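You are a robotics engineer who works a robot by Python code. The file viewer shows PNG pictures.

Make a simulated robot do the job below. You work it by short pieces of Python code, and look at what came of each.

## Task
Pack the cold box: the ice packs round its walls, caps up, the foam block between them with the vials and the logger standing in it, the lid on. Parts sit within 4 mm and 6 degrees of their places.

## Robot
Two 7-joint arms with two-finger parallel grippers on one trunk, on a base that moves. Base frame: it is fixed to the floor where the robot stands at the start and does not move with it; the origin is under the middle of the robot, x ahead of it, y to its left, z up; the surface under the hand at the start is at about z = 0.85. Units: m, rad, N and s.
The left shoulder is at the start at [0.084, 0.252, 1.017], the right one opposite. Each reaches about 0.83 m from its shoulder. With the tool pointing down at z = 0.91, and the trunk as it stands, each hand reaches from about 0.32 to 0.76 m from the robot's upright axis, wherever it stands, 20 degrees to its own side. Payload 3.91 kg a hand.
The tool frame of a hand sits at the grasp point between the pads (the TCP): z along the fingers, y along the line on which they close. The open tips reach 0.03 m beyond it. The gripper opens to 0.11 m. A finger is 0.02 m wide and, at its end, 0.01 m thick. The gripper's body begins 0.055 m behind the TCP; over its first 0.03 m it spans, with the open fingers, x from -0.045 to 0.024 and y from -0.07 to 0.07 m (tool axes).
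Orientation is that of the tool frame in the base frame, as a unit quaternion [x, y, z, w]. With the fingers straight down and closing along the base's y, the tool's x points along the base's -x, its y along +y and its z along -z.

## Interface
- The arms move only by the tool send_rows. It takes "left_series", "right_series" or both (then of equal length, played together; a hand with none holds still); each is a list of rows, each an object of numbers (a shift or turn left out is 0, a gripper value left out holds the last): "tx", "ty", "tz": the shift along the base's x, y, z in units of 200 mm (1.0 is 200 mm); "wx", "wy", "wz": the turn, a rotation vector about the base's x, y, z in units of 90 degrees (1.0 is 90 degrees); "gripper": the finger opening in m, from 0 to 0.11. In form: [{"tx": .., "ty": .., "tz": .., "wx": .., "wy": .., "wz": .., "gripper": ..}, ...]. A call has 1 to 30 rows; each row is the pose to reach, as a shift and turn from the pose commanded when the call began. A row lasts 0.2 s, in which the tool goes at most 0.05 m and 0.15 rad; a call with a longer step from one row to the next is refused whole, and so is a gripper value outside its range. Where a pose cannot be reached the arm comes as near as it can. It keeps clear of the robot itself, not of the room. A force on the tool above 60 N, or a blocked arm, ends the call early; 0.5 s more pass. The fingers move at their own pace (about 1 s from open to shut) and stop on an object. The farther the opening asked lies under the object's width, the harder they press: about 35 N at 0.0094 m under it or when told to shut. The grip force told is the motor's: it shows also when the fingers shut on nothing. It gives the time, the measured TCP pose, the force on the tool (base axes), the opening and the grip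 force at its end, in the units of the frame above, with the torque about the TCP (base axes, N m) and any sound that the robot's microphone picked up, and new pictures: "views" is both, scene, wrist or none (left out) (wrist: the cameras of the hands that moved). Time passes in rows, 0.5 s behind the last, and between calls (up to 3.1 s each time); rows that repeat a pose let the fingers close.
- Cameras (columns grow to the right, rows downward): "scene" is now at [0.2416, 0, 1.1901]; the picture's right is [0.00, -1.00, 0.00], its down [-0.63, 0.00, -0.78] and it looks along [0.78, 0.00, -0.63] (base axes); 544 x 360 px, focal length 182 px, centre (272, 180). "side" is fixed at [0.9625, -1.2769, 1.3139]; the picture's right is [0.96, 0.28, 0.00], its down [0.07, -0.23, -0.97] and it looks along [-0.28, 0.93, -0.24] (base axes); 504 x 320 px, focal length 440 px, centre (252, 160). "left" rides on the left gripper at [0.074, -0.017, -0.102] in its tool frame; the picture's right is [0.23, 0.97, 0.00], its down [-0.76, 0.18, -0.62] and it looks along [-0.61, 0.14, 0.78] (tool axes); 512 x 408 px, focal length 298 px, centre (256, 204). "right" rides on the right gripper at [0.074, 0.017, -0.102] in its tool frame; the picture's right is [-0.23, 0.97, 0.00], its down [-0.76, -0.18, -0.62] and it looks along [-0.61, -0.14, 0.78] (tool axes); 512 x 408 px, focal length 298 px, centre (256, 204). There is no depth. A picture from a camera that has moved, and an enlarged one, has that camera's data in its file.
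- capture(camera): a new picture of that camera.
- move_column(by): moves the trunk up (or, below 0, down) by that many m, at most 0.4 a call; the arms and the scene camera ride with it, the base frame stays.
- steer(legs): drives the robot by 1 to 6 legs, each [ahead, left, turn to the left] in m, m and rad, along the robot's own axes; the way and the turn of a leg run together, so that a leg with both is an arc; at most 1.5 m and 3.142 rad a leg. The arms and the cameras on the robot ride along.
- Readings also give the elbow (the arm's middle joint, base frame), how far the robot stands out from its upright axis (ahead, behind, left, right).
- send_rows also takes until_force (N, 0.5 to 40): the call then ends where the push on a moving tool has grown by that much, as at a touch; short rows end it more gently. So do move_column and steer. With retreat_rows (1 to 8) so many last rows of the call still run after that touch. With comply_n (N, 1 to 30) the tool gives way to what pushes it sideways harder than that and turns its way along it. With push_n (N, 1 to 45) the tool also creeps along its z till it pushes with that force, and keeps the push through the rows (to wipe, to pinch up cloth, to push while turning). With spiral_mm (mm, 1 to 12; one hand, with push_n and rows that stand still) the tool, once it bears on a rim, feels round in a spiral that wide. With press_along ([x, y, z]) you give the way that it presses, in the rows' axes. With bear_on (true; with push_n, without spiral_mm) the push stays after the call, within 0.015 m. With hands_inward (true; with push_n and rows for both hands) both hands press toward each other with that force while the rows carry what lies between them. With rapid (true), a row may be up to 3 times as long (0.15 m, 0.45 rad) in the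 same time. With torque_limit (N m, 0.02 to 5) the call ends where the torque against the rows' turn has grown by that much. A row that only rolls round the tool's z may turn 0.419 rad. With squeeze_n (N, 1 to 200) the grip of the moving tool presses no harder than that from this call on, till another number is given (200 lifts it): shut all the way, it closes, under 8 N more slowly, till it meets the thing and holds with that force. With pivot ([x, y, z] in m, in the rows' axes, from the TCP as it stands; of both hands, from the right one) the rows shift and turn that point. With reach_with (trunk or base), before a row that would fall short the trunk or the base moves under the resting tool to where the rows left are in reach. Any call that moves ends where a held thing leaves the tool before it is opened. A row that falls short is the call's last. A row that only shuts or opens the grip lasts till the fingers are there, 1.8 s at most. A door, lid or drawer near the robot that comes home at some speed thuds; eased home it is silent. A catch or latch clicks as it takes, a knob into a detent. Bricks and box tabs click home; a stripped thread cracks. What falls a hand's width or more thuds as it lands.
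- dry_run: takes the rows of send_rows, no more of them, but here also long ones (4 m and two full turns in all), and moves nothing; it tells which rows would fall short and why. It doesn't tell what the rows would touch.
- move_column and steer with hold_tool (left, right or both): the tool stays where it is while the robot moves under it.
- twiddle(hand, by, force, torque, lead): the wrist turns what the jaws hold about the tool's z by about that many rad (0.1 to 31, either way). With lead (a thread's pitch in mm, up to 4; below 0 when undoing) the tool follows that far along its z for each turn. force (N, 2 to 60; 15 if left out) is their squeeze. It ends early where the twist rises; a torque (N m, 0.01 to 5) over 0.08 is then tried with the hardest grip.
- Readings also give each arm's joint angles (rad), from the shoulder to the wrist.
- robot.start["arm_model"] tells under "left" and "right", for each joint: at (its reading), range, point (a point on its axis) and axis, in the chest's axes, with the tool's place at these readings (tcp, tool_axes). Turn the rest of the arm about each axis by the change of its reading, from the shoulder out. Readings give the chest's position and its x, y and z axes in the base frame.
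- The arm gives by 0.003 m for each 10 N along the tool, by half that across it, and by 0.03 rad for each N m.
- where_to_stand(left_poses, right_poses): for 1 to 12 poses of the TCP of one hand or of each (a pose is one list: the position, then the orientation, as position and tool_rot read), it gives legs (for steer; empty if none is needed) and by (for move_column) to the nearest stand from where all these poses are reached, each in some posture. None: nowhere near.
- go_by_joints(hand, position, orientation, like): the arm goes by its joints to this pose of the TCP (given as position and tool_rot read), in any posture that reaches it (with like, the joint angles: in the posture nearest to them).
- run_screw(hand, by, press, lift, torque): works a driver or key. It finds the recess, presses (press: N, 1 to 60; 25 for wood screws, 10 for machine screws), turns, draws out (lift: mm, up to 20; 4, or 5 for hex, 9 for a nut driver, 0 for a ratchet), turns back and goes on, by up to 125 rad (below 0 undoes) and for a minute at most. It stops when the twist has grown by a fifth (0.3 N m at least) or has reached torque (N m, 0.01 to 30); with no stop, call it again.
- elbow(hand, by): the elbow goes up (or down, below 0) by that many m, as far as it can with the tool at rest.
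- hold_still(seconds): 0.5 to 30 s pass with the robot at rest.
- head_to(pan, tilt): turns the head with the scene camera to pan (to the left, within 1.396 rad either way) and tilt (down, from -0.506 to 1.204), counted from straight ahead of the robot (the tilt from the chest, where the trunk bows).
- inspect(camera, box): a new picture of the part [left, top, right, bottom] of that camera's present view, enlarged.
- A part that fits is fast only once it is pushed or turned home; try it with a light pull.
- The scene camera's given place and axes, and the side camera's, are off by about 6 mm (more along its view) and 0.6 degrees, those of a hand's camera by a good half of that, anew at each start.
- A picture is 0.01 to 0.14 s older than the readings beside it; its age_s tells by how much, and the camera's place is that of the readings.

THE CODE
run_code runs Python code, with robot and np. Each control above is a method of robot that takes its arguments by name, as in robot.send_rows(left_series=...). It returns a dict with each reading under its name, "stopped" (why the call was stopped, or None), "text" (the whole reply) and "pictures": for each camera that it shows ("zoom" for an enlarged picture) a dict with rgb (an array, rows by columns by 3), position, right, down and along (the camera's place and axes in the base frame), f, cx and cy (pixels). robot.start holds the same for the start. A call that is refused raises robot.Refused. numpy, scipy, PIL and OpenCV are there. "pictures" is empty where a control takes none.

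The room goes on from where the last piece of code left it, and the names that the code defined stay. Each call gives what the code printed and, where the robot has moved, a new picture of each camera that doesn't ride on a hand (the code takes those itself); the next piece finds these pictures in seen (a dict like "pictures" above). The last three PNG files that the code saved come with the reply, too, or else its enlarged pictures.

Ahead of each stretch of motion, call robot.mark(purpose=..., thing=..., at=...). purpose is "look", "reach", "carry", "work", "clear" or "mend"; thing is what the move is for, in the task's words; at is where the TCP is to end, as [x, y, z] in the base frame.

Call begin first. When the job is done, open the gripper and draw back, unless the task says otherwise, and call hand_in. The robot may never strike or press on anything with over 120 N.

Request:
begin()

```text
The code runs in /workdir/runs/start0.
time: 0.0
left_position: [0.4111, 0.1311, 1.1605]
left_tool_rot: [0.0, 1.0, 0.0, 0.0]
left_force: [0.1, -0.6, -0.2]
left_wrist_torque: [0.0, 0.01, 0.02]
left_opening: 0.1104
left_finger_force: 0.1
left_joint angles: [2.815, 0.51, -1.351, 1.632, 2.22, -2.011, 1.337]
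left_elbow: [0.3248, 0.389, 1.2038]
right_position: [0.5343, -0.2773, 1.156]
right_tool_rot: [0.0, 1.0, -0.001, 0.0]
right_force: [0.6, -0.9, 0.0]
right_wrist_torque: [-0.02, 0.02, 0.03]
right_opening: 0.11
right_finger_force: 0.1
right_joint angles: [2.897, 0.632, -1.731, 1.232, -1.096, 2.011, -2.48]
right_elbow: [0.3022, -0.4247, 1.2016]
trunk travel left (down, up): [-0.277, 0.237]
robot x, y, heading: [-0.0011, -0.0049, 0.001]
stands out: [0.587, 0.319, 0.461, 0.496]
chest position: [0.0679, -0.0007, 1.0295]
chest axes: [[0.8211, 0.0, -0.5707], [0.0, 1.0, 0.0], [0.5707, 0.0, 0.8211]]
head pan, tilt: [0.0, 0.681]
at 0 s; pictures: scene, side
```

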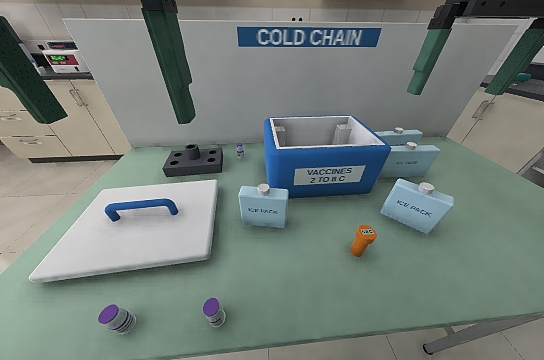

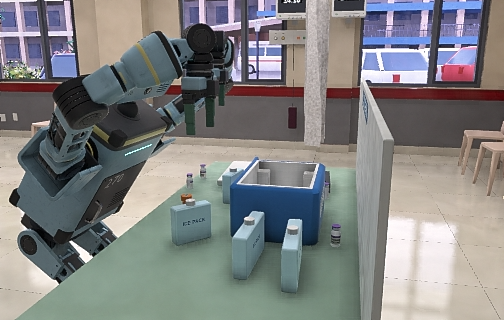

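```python
import os
from PIL import Image
print(robot.start.keys())
print(robot.start["arm_model"])
for k,v in robot.start['pictures'].items():
    print(k,{a:b for a,b in v.items() if a!='rgb'})
def sv(p,name,scale=1):
    im=Image.fromarray(np.asarray(p['rgb']).astype(np.uint8))
    if scale!=1: im=im.resize((int(im.width*scale),int(im.height*scale)),Image.LANCZOS)
    im.save(name)
r=robot.inspect(camera='scene',box=[230,90,470,250]); z1=r['pictures']['zoom']; print(r['text']); sv(z1,'z1.png')
r=robot.inspect(camera='scene',box=[130,110,290,230]); z2=r['pictures']['zoom']; sv(z2,'z2.png')
r=robot.inspect(camera='side',box=[150,140,370,300]); z3=r['pictures']['zoom']; sv(z3,'z3.png')
print(z1['rgb'].shape)
```

```text
dict_keys(['stopped', 'text', 'time', 'left_position', 'left_tool_rot', 'left_force', 'left_wrist_torque', 'left_opening', 'left_finger_force', 'left_joint angles', 'left_elbow', 'right_position', 'right_tool_rot', 'right_force', 'right_wrist_torque', 'right_opening', 'right_finger_force', 'right_joint angles', 'right_elbow', 'trunk travel left (down, up)', 'robot x, y, heading', 'stands out', 'chest position', 'chest axes', 'head pan, tilt', 'pictures', 'arm_model'])
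{'left': {'at': [2.81574, 0.51033, -1.35176, 1.63258, 2.21919, -2.0101, 1.33605], 'range': [[-1.15192, 2.96706], [-0.40143, 2.56563], [-2.56563, 2.56563], [0.03491, 2.51327], [-2.86234, 2.86234], [-2.00713, 2.00713], [-3.00197, 3.00197]], 'point': [[0.02, 0.182, 0.0], [0.02, 0.252, 0.0], [0.0479, 0.3008, 0.0825], [0.1114, 0.389, 0.2908], [0.1127, 0.3155, 0.3626], [0.098, 0.1316, 0.4606], [0.1294, 0.1316, 0.4155]], 'axis': [[0.0, -1.0, 0.0], [-0.9474, 0.0, 0.3202], [-0.2794, -0.4884, -0.8267], [0.9587, -0.1896, -0.212], [0.0704, 0.8803, -0.4692], [-0.7986, -0.2321, -0.5552], [-0.5709, 0.0002, 0.821]], 'slides': [False, False, False, False, False, False, False], 'tcp': [0.2065, 0.1316, 0.3046], 'tool_axes': [[-0.821, 0.0004, -0.5709], [0.0004, 1.0, 0.0001], [0.5709, -0.0002, -0.821]]}, 'right': {'at': [2.8976, 0.63146, -1.73067, 1.23273, -1.09589, 2.00992, -2.47976], 'range': [[-1.15192, 2.96706], [-0.40143, 2.56563], [-2.56563, 2.56563], [0.03491, 2.51327], [-2.86234, 2.86234], [-2.00713, 2.00713], [-3.00197, 3.00197]], 'point': [[0.02, -0.182, 0.0], [0.02, -0.252, 0.0], [0.0395, -0.3109, 0.0782], [0.0938, -0.4246, 0.2765], [0.1301, -0.3945, 0.3678], [0.2018, -0.2784, 0.526], [0.2332, -0.2784, 0.4808]], 'axis': [[0.0, -1.0, 0.0], [0.9704, 0.0, -0.2416], [0.195, -0.5903, 0.7832], [-0.9353, 0.1285, 0.3298], [0.3433, 0.5559, 0.757], [-0.5042, 0.7891, -0.3508], [0.5713, 0.0001, -0.8208]], 'slides': [False, False, False, False, False, False, False], 'tcp': [0.3104, -0.2784, 0.37], 'tool_axes': [[-0.8208, 0.0003, -0.5713], [0.0002, 1.0, 0.0003], [0.5713, 0.0001, -0.8208]]}}
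scene {'position': array([0.2416, 0.    , 1.1901]), 'right': array([ 0., -1.,  0.]), 'down': array([-0.6289,  0.    , -0.7775]), 'along': array([ 0.7775,  0.    , -0.6289]), 'f': 182.3, 'cx': 272.0, 'cy': 180.0, 'age_s': 0.064}
right {'position': array([ 0.4605, -0.2616,  1.2564]), 'right': array([2.284e-01, 9.736e-01, 5.000e-04]), 'down': array([ 0.7606, -0.1788,  0.6242]), 'along': array([ 0.6077, -0.1421, -0.7813]), 'f': 297.9, 'cx': 256.0, 'cy': 204.0, 'age_s': 0.063}
left {'position': array([0.3376, 0.112 , 1.2623]), 'right': array([-2.250e-01,  9.743e-01, -3.000e-04]), 'down': array([0.762 , 0.1762, 0.6232]), 'along': array([ 0.6073,  0.14  , -0.782 ]), 'f': 297.9, 'cx': 256.0, 'cy': 204.0, 'age_s': 0.072}
side {'position': array([ 0.9625, -1.2769,  1.3139]), 'right': array([0.959 , 0.2835, 0.    ]), 'down': array([ 0.0677, -0.229 , -0.9711]), 'along': array([-0.2753,  0.9312, -0.2388]), 'f': 439.6, 'cx': 252.0, 'cy': 160.0, 'age_s': 0.077}
2.25 times; it has an f, cx and cy of its own
(360, 544, 3)
at 0 s; pictures: z1.png, z2.png, z3.png
```

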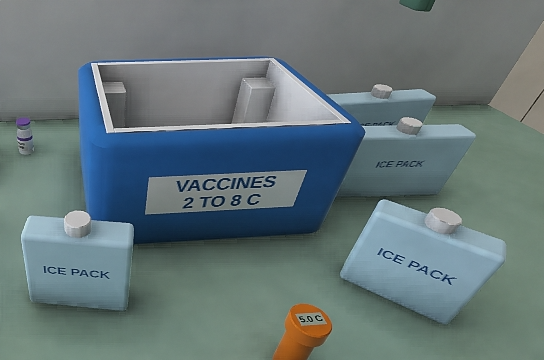

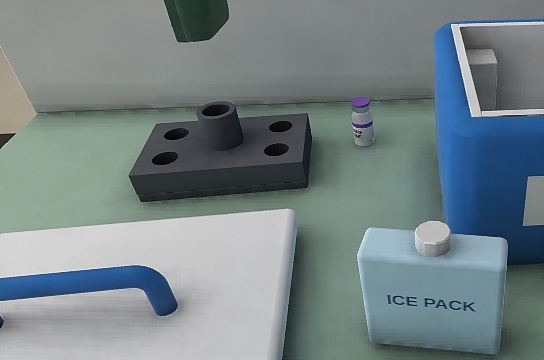

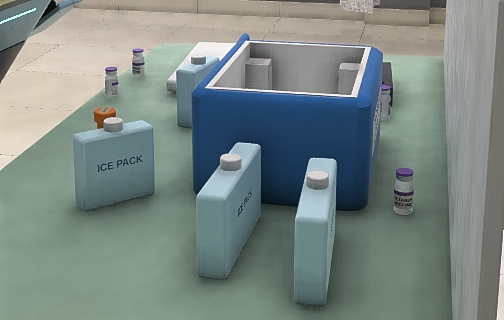

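```python
P0={}
for c in ['left','right','scene','side']:
    P0[c]=robot.capture(camera=c)['pictures'][c]
sv(P0['left'],'l.png',2); sv(P0['right'],'r.png',2); sv(P0['scene'],'s.png',2)
```

```text
at 0 s; pictures: l.png, r.png, s.png
```

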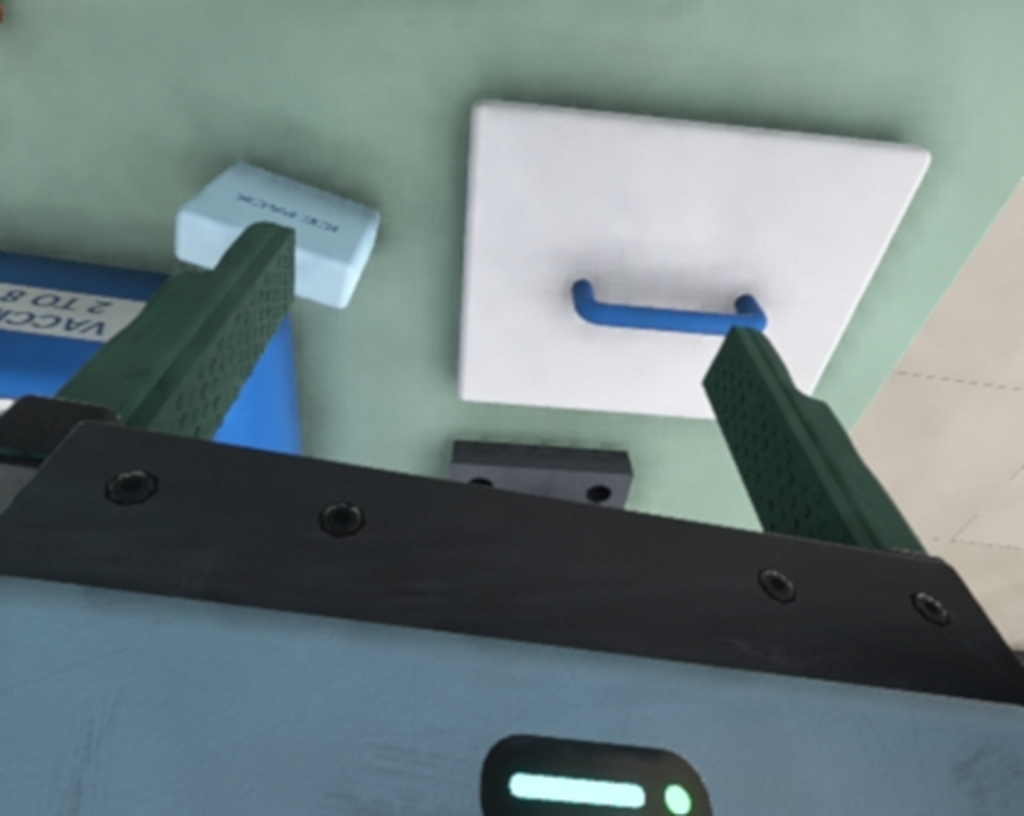

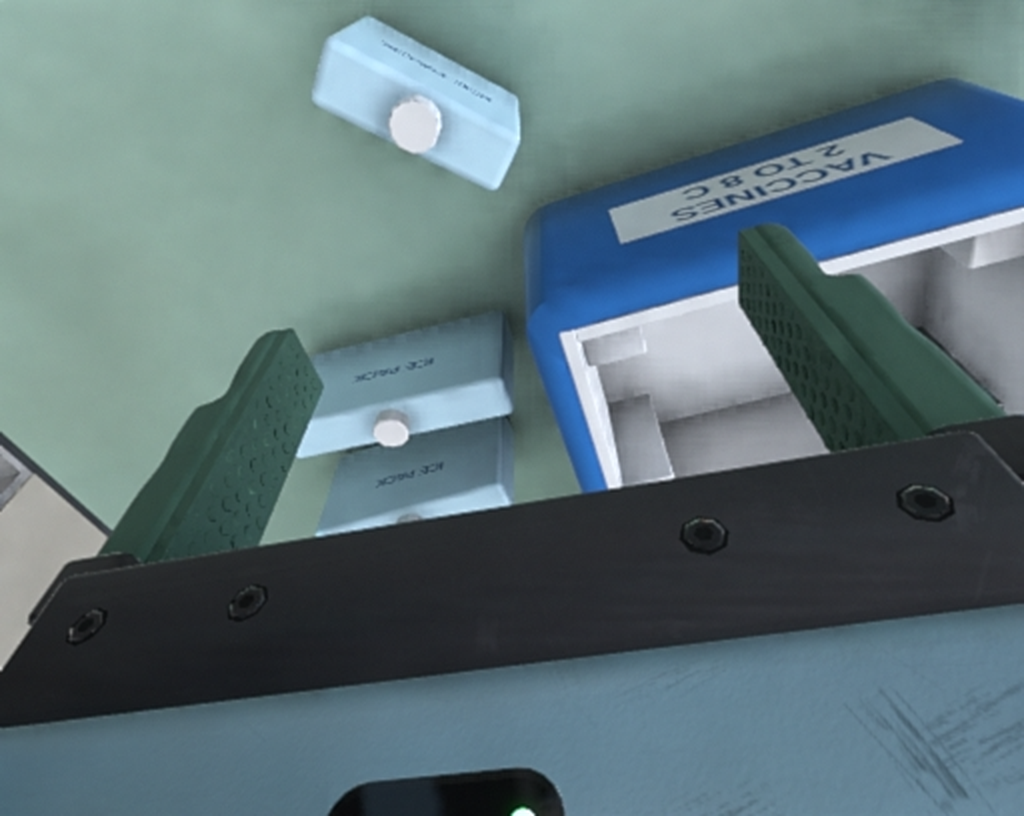

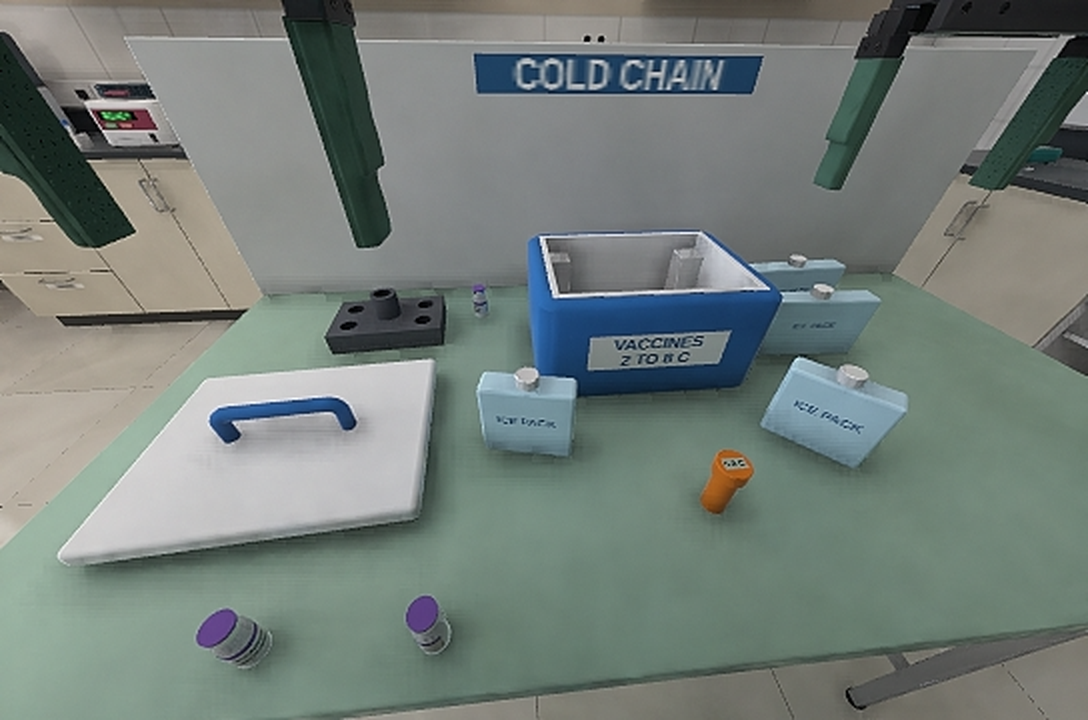

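```python
import cv2
from scipy.spatial.transform import Rotation as Rot
from scipy.optimize import least_squares
from PIL import ImageDraw
def ray(p,u,v):
    d=np.array(p['along'])+np.array(p['right'])*(u-p['cx'])/p['f']+np.array(p['down'])*(v-p['cy'])/p['f']
    return np.array(p['position'],float),d/np.linalg.norm(d)
def bp(p,u,v,z):
    o,d=ray(p,u,v); return o+d*(z-o[2])/d[2]
def pj(p,X):
    d=np.asarray(X,float)-np.array(p['position'])
    a=d@np.array(p['along'])
    return np.stack([p['cx']+p['f']*(d@np.array(p['right']))/a,p['cy']+p['f']*(d@np.array(p['down']))/a],-1)
def tri(*obs):
    A=np.zeros((3,3));b=np.zeros(3);L=[]
    for p,u,v in obs:
        o,d=ray(p,u,v);M=np.eye(3)-np.outer(d,d);A+=M;b+=M@o;L.append((o,M))
    X=np.linalg.solve(A,b)
    return X,[np.linalg.norm(M@(X-o)) for o,M in L]
def zoom(cam,box):
    return robot.inspect(camera=cam,box=[float(b) for b in box])['pictures']['zoom']
z=zoom('scene',[260,105,396,195]); print({a:b for a,b in z.items() if a!='rgb'},z['rgb'].shape); sv(z,'z1.png',2)
z=zoom('right',[250,100,378,202]); print({a:b for a,b in z.items() if a!='rgb'},z['rgb'].shape); sv(z,'z2.png',2)
z=zoom('side',[220,140,346,220]); print({a:b for a,b in z.items() if a!='rgb'},z['rgb'].shape); sv(z,'z3.png',2)
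```

```text
{'position': array([0.2416, 0.    , 1.1901]), 'right': array([ 0., -1.,  0.]), 'down': array([-0.6289,  0.    , -0.7775]), 'along': array([ 0.7775,  0.    , -0.6289]), 'f': 729.2, 'cx': 48.0, 'cy': 300.0, 'age_s': 0.064} (360, 544, 3)
{'position': array([ 0.4605, -0.2616,  1.2564]), 'right': array([2.284e-01, 9.736e-01, 5.000e-04]), 'down': array([ 0.7606, -0.1788,  0.6242]), 'along': array([ 0.6077, -0.1421, -0.7813]), 'f': 1191.6, 'cx': 24.0, 'cy': 416.0, 'age_s': 0.063} (408, 512, 3)
{'position': array([ 0.9625, -1.2769,  1.3139]), 'right': array([0.959 , 0.2835, 0.    ]), 'down': array([ 0.0677, -0.229 , -0.9711]), 'along': array([-0.2753,  0.9312, -0.2388]), 'f': 1758.4, 'cx': 128.0, 'cy': 80.0, 'age_s': 0.077} (320, 504, 3)
at 0 s; pictures: z1.png, z2.png, z3.png
```

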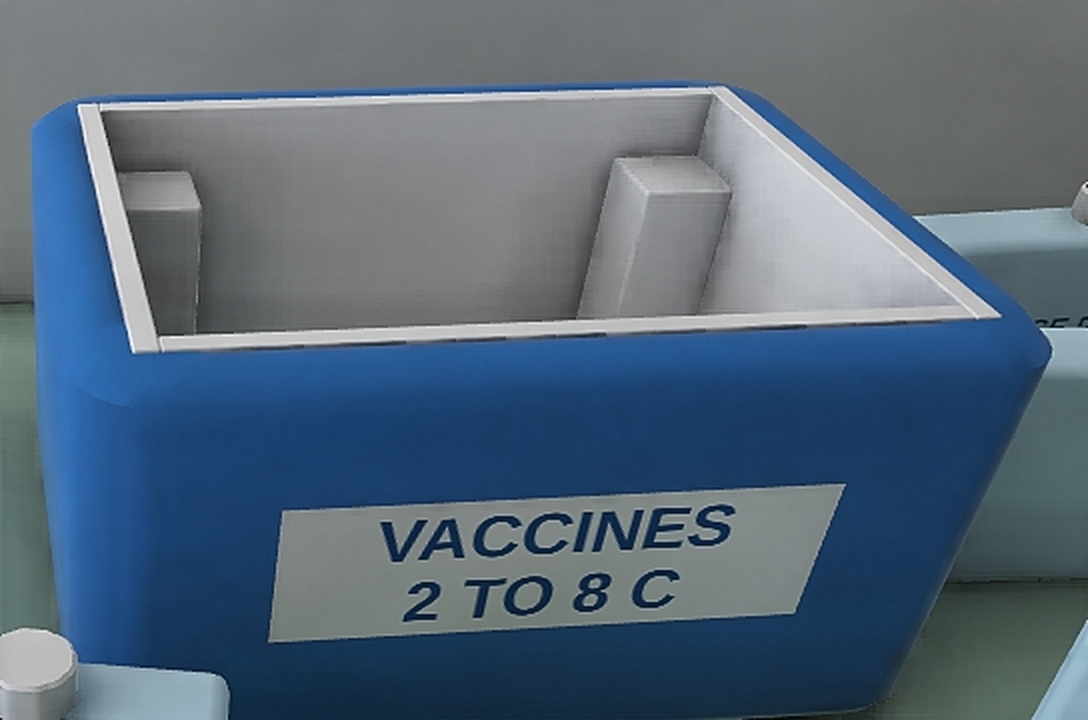

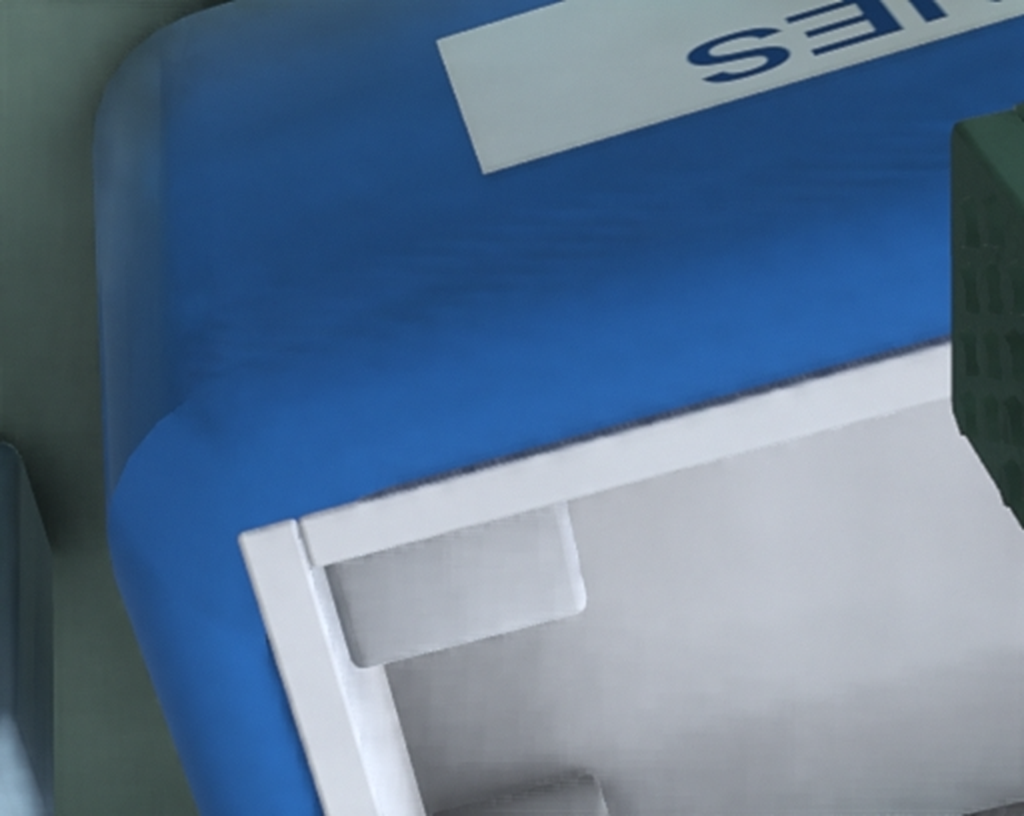

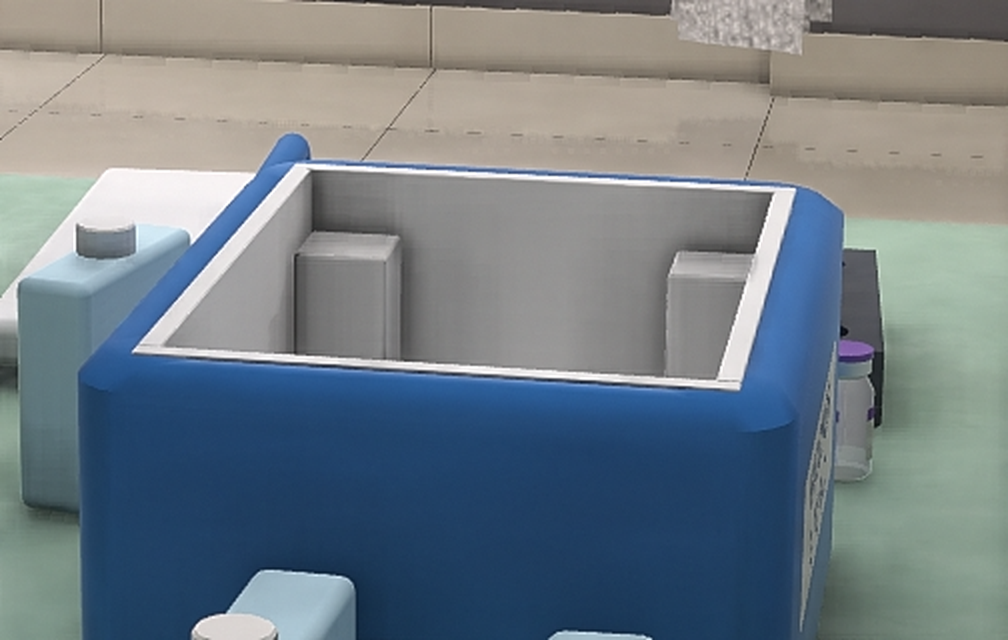

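```python
S,D,L,R=P0['scene'],P0['side'],P0['left'],P0['right']
def zz(o,s,u,v): return (o[0]+u/s,o[1]+v/s)
for n,a,b in [('NL',(132,352),(295,164)),('NR',(1002,317),(132,351)),('FR',(724,86),(741,389)),('FL',(78,104),(797,188))]:
    print(n,tri((S,*zz((260,105),8,*a)),(D,*zz((220,140),8,*b))))
print(tri((S,*zz((260,105),8,1002,317)),(R,*zz((250,100),8,239,535))))
print(tri((D,*zz((220,140),8,132,351)),(R,*zz((250,100),8,239,535))))
sv(zoom('scene',[340,170,476,260]),'z1.png',2)
sv(zoom('right',[145,0,273,102]),'z2.png',2)
sv(zoom('side',[150,170,276,250]),'z3.png',2)
```

```text
NL (array([ 0.60318365, -0.00983504,  0.98782122]), [np.float64(0.0007233244834502409), np.float64(0.0007233244834500279)])
NR (array([ 0.62141683, -0.26224261,  0.98833123]), [np.float64(7.269332832376079e-05), np.float64(7.269332832369704e-05)])
FR (array([ 0.81271547, -0.2459431 ,  0.98762309]), [np.float64(0.0003741140559829514), np.float64(0.0003741140559832161)])
FL (array([0.79429217, 0.00710288, 0.98775826]), [np.float64(0.0008287273244371216), np.float64(0.000828727324436728)])
(array([ 0.63359446, -0.27345973,  0.98001183]), [np.float64(0.0024710173844409125), np.float64(0.0024710173844406727)])
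(array([ 0.62485536, -0.27420164,  0.99181224]), [np.float64(0.0006910766822113993), np.float64(0.0006910766822112336)])
at 0 s; pictures: z1.png, z2.png, z3.png
```

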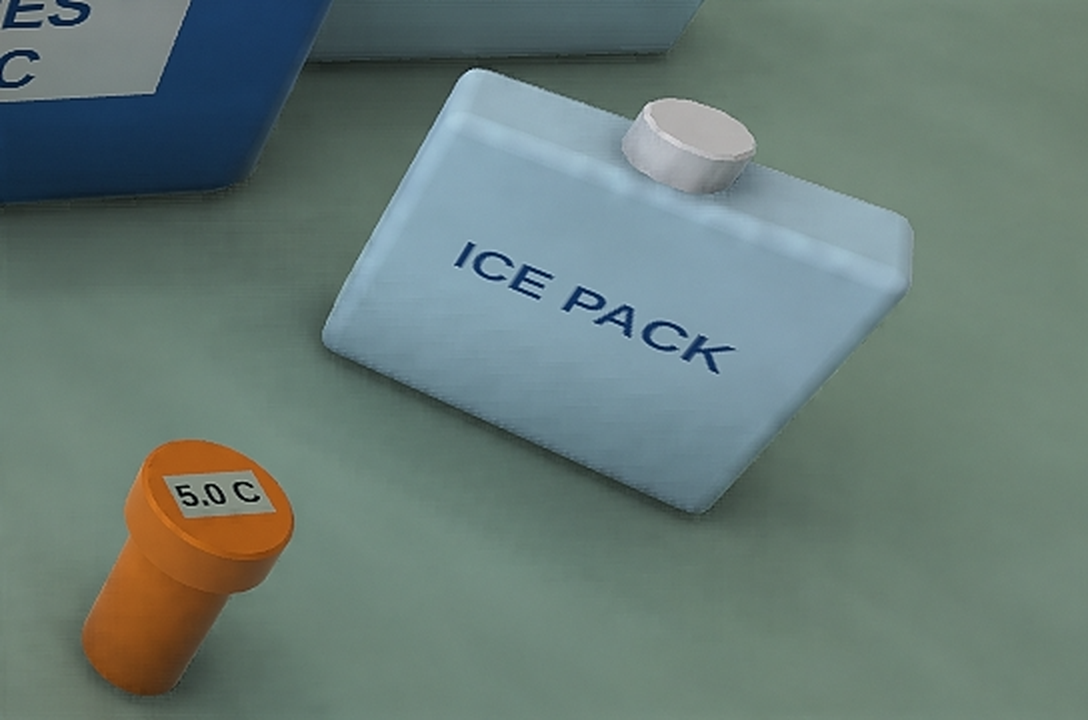

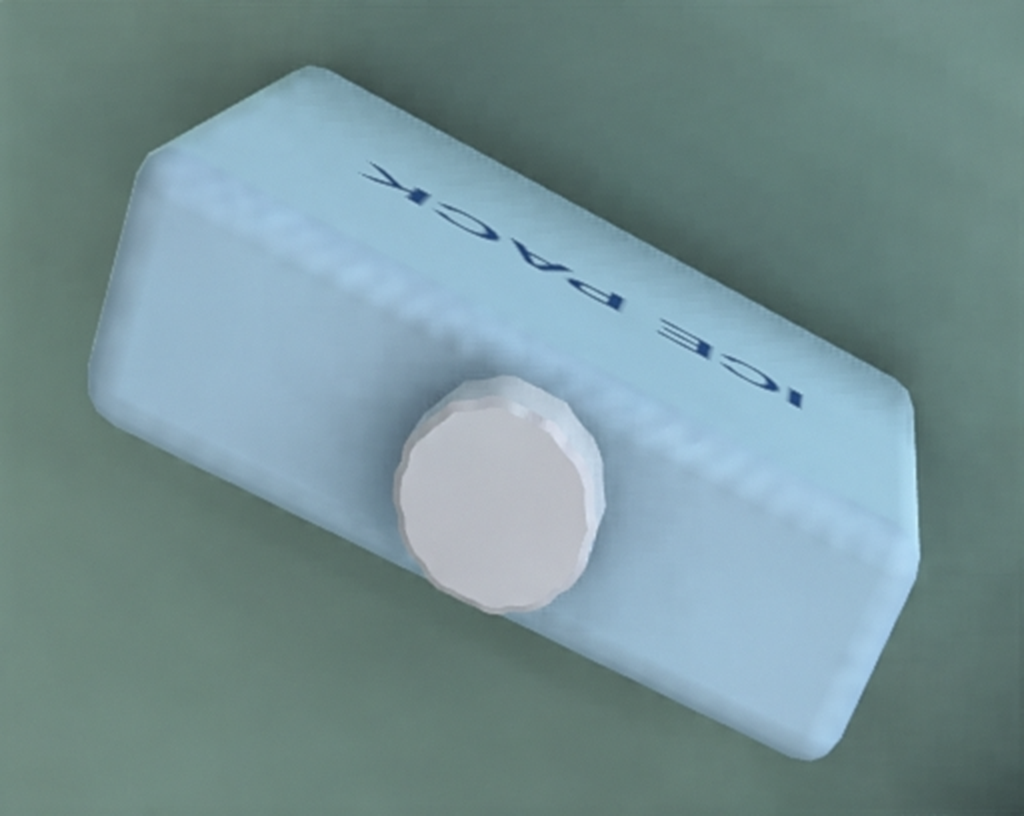

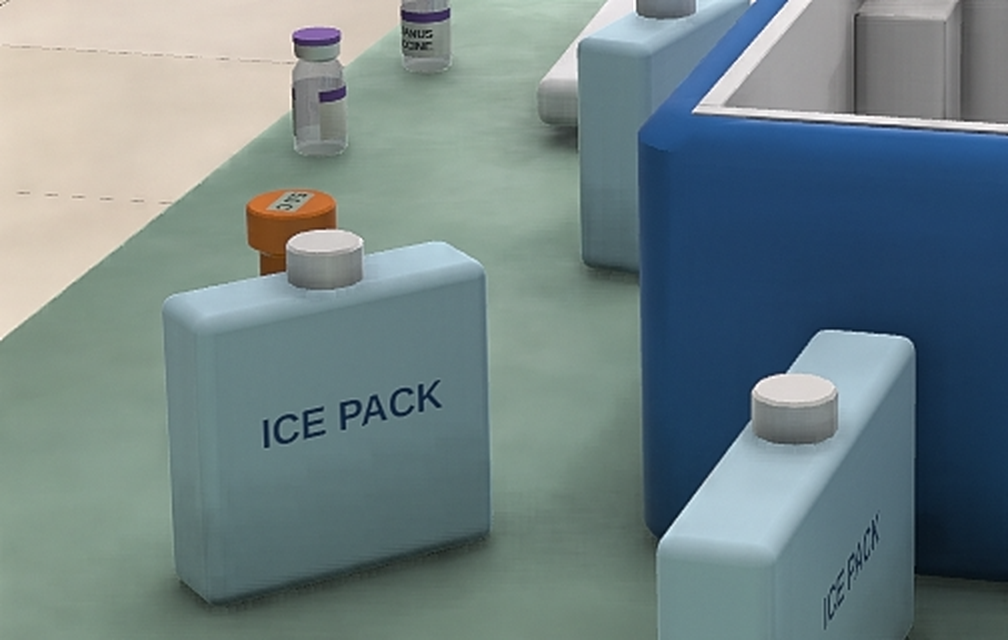

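```python
sv(zoom('scene',[340,105,476,195]),'z1.png',2)
sv(zoom('right',[140,150,293.6,272.4]),'z2.png',2)
sv(zoom('side',[210,200,367.5,300]),'z3.png',2)
```

```text
at 0 s; pictures: z1.png, z2.png, z3.png
```

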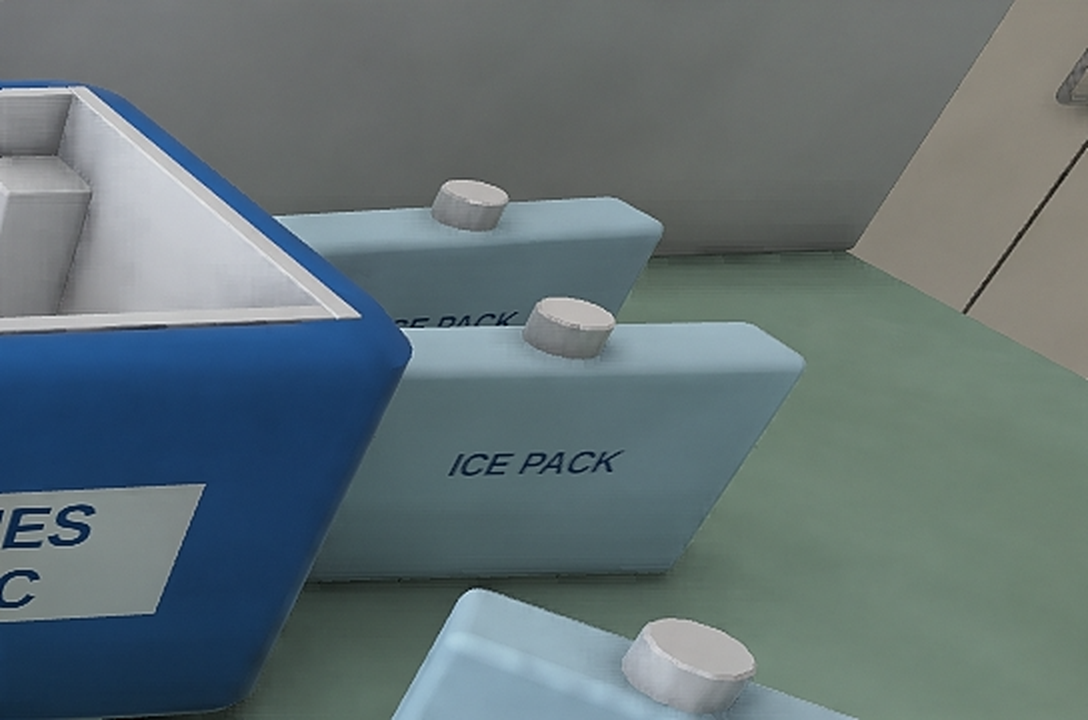

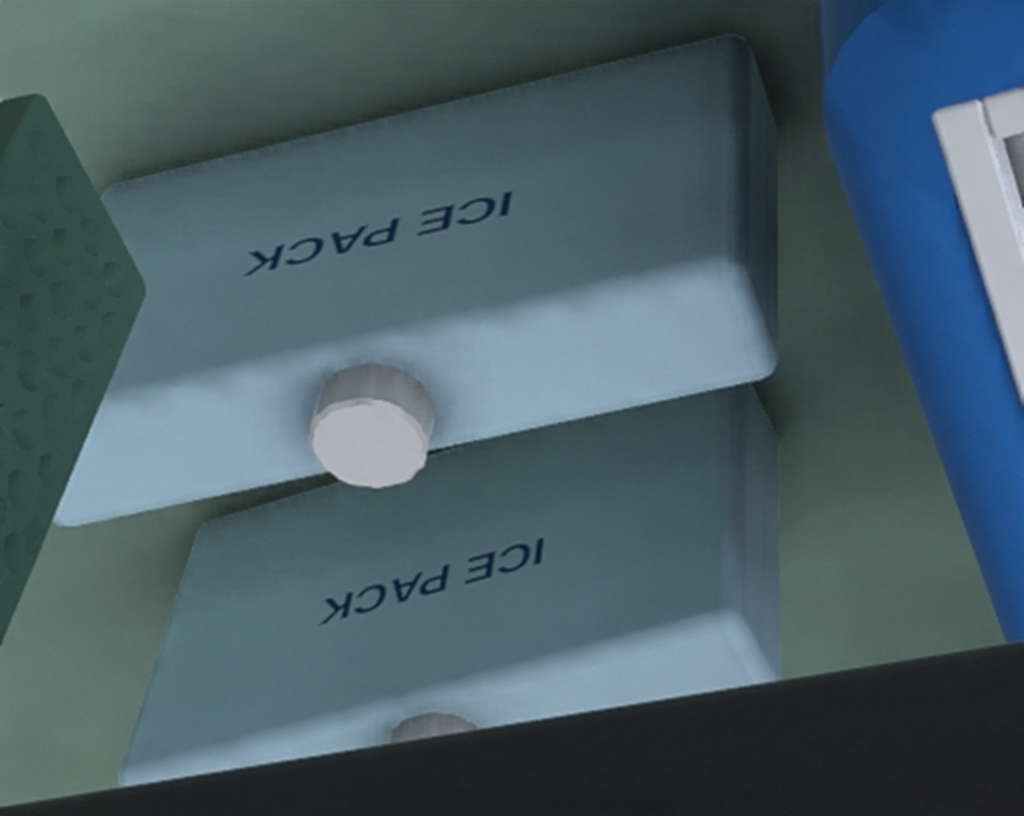

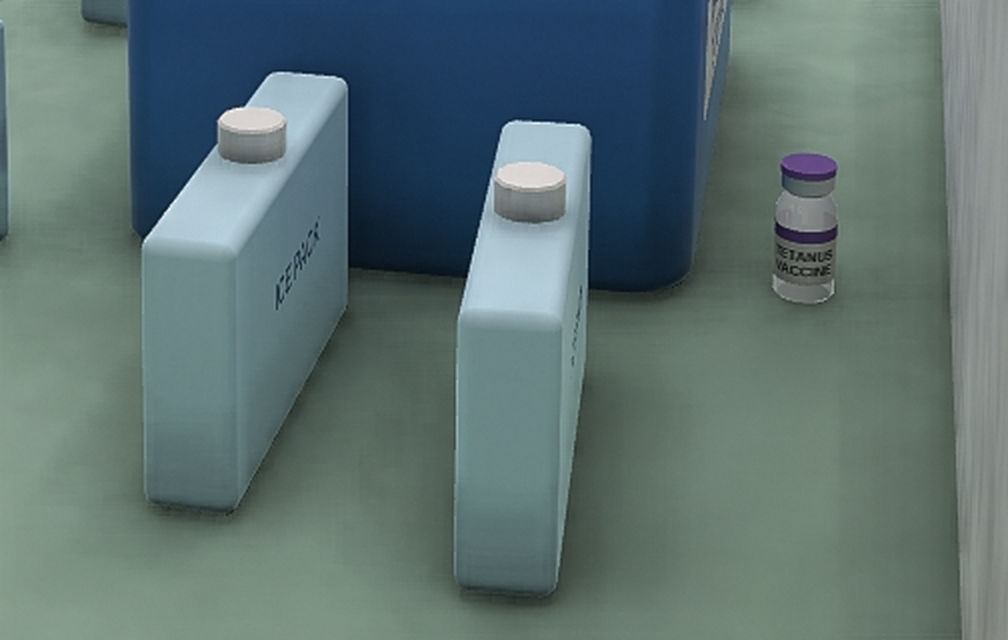

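```python
z=zoom('scene',[158,130,248.667,190]);print(z['f'],z['cx'],z['cy']);sv(z,'z1.png',2)
sv(zoom('scene',[20,165,224,300]),'z2.png',2)
sv(zoom('scene',[94,265,230,355]),'z3.png',2)
```

```text
1093.4 683.7 300.0
at 0 s; pictures: z1.png, z2.png, z3.png
```

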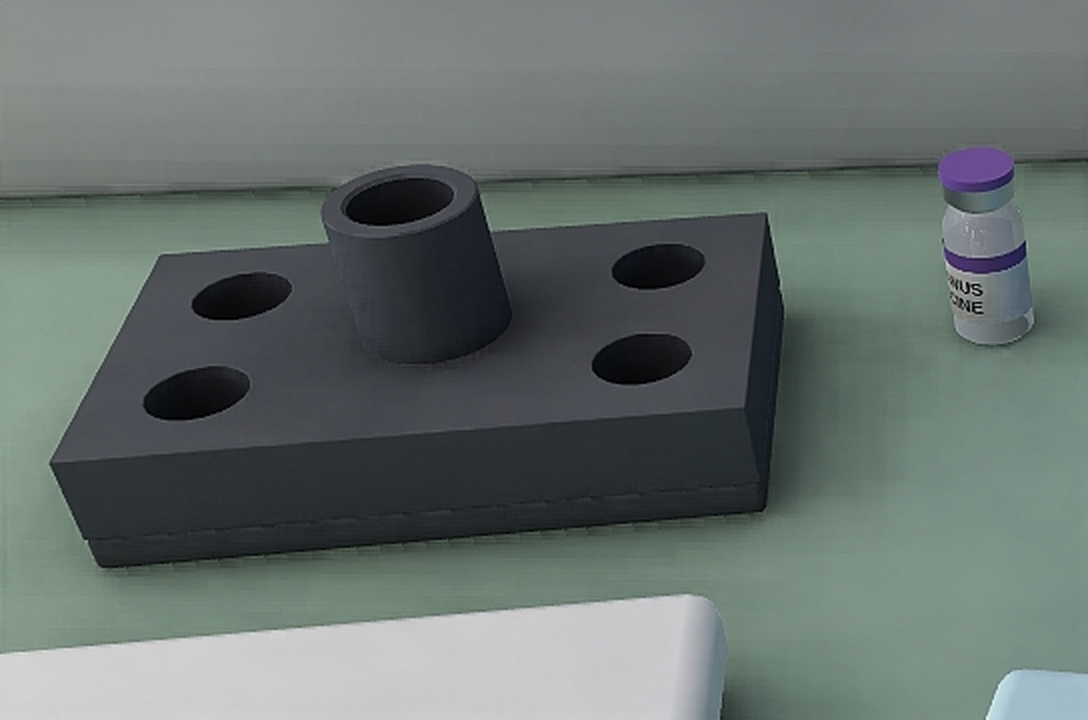

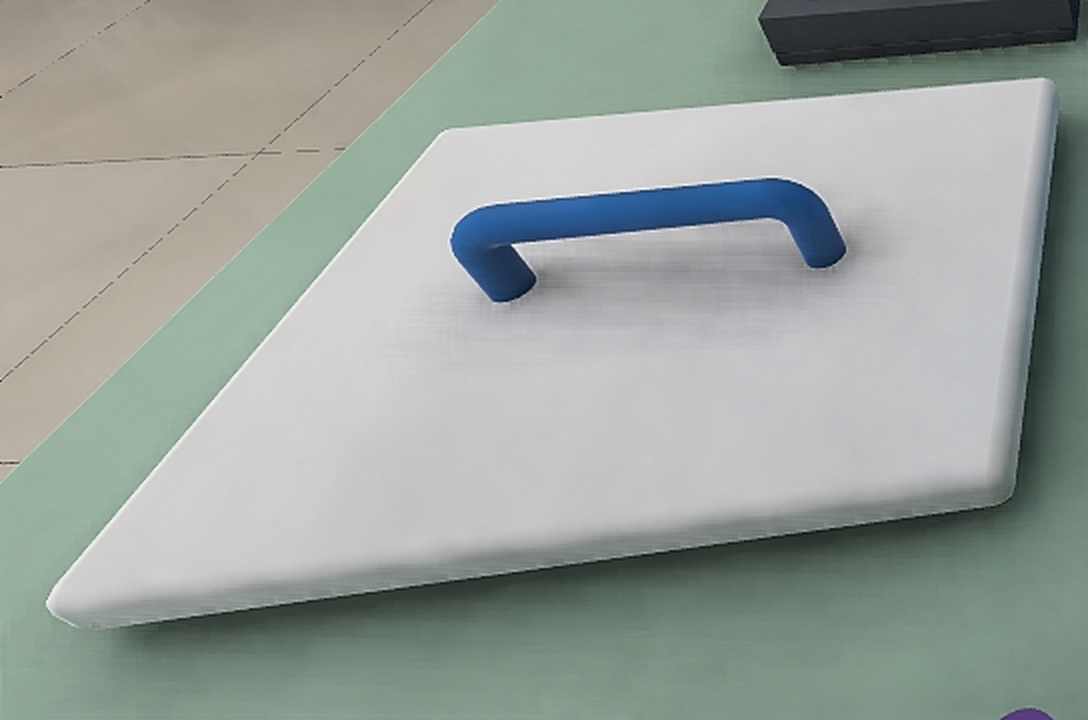

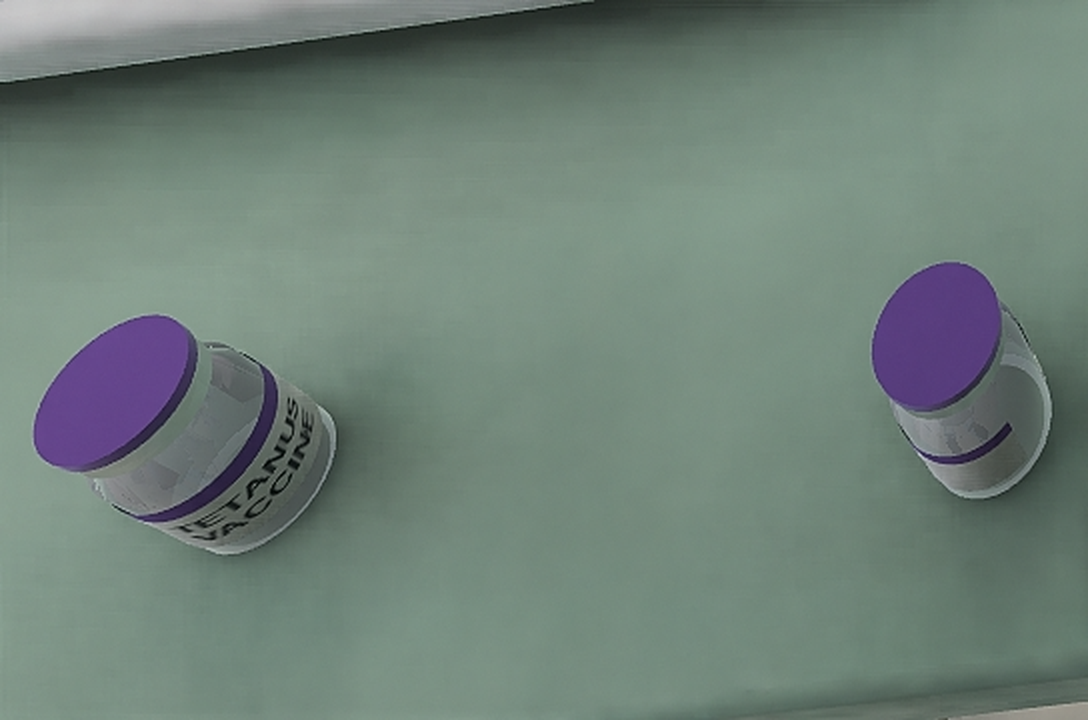

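```python
sv(zoom('left',[0,70,204.8,233.2]),'z1.png',2)
sv(zoom('left',[215,170,343,272]),'z2.png',2)
sv(zoom('scene',[200,160,336,250]),'z3.png',2)
```

```text
at 0 s; pictures: z1.png, z2.png, z3.png
```

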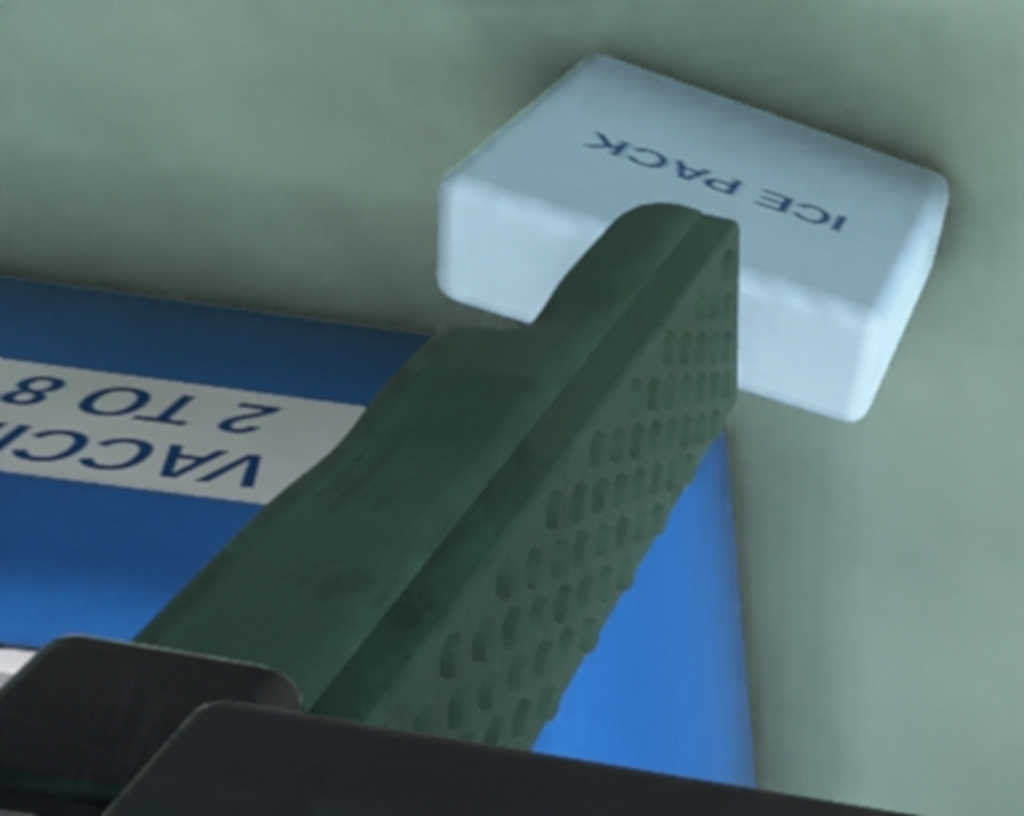

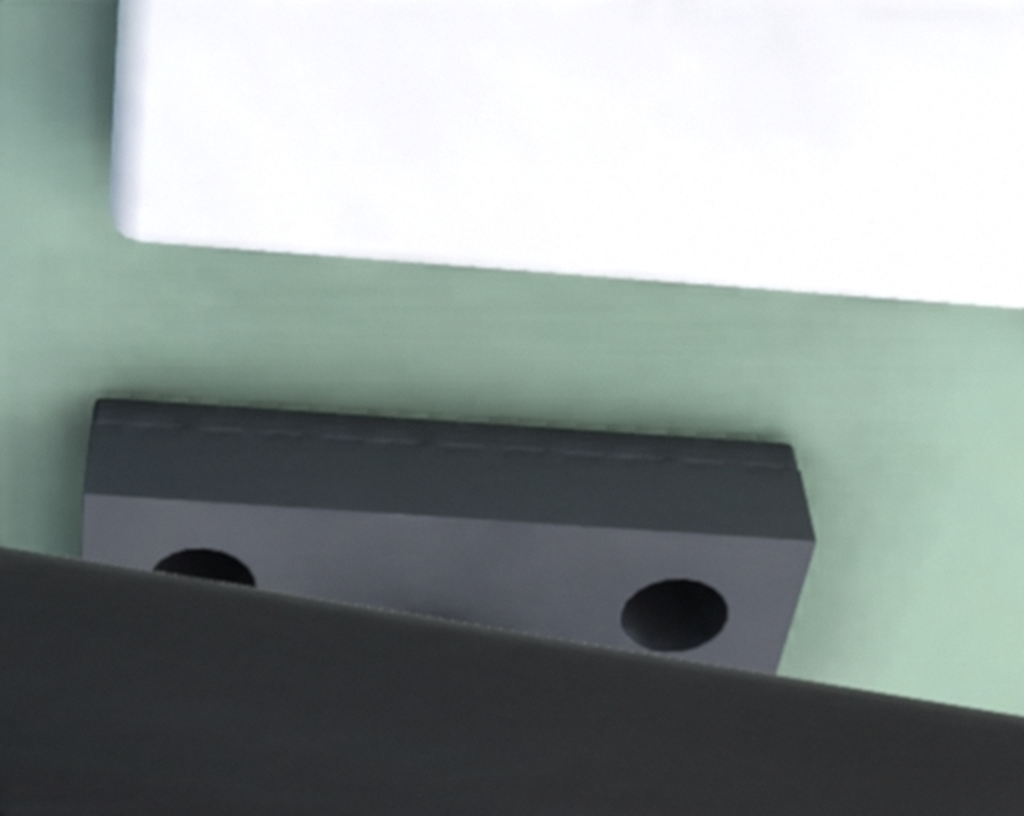

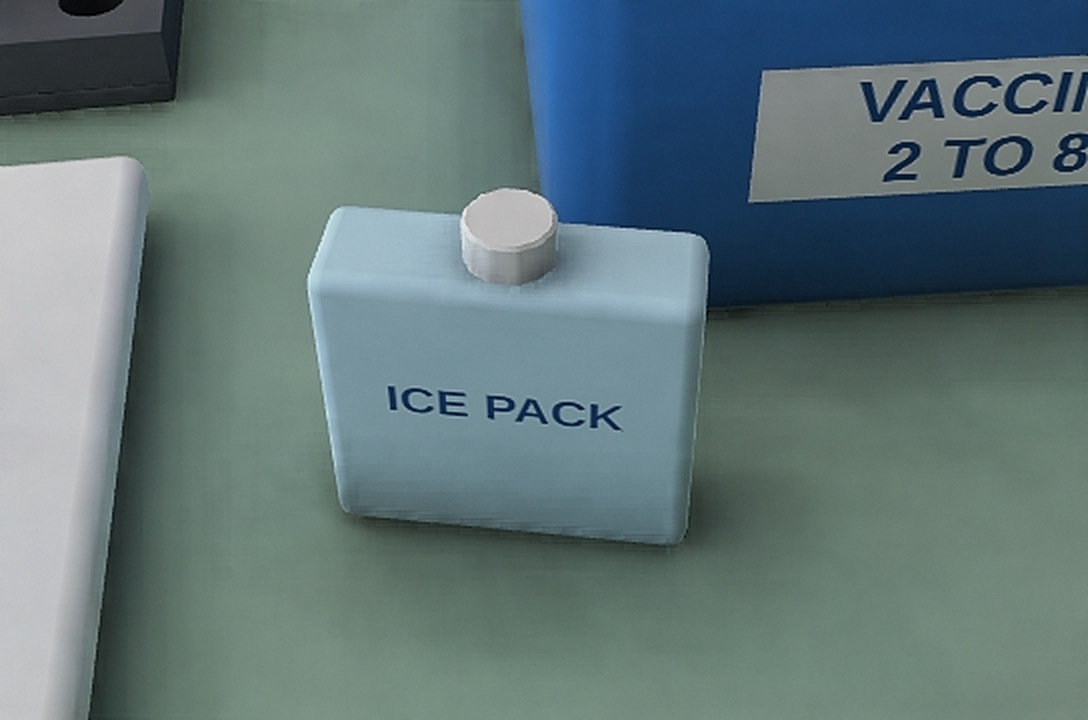

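```python
sv(zoom('side',[150,65,276,145]),'z1.png',2)
sv(zoom('scene',[390,20,526,110]),'z2.png',2)
sv(zoom('scene',[20,20,224,155]),'z3.png',2)
```

```text
at 0 s; pictures: z1.png, z2.png, z3.png
```

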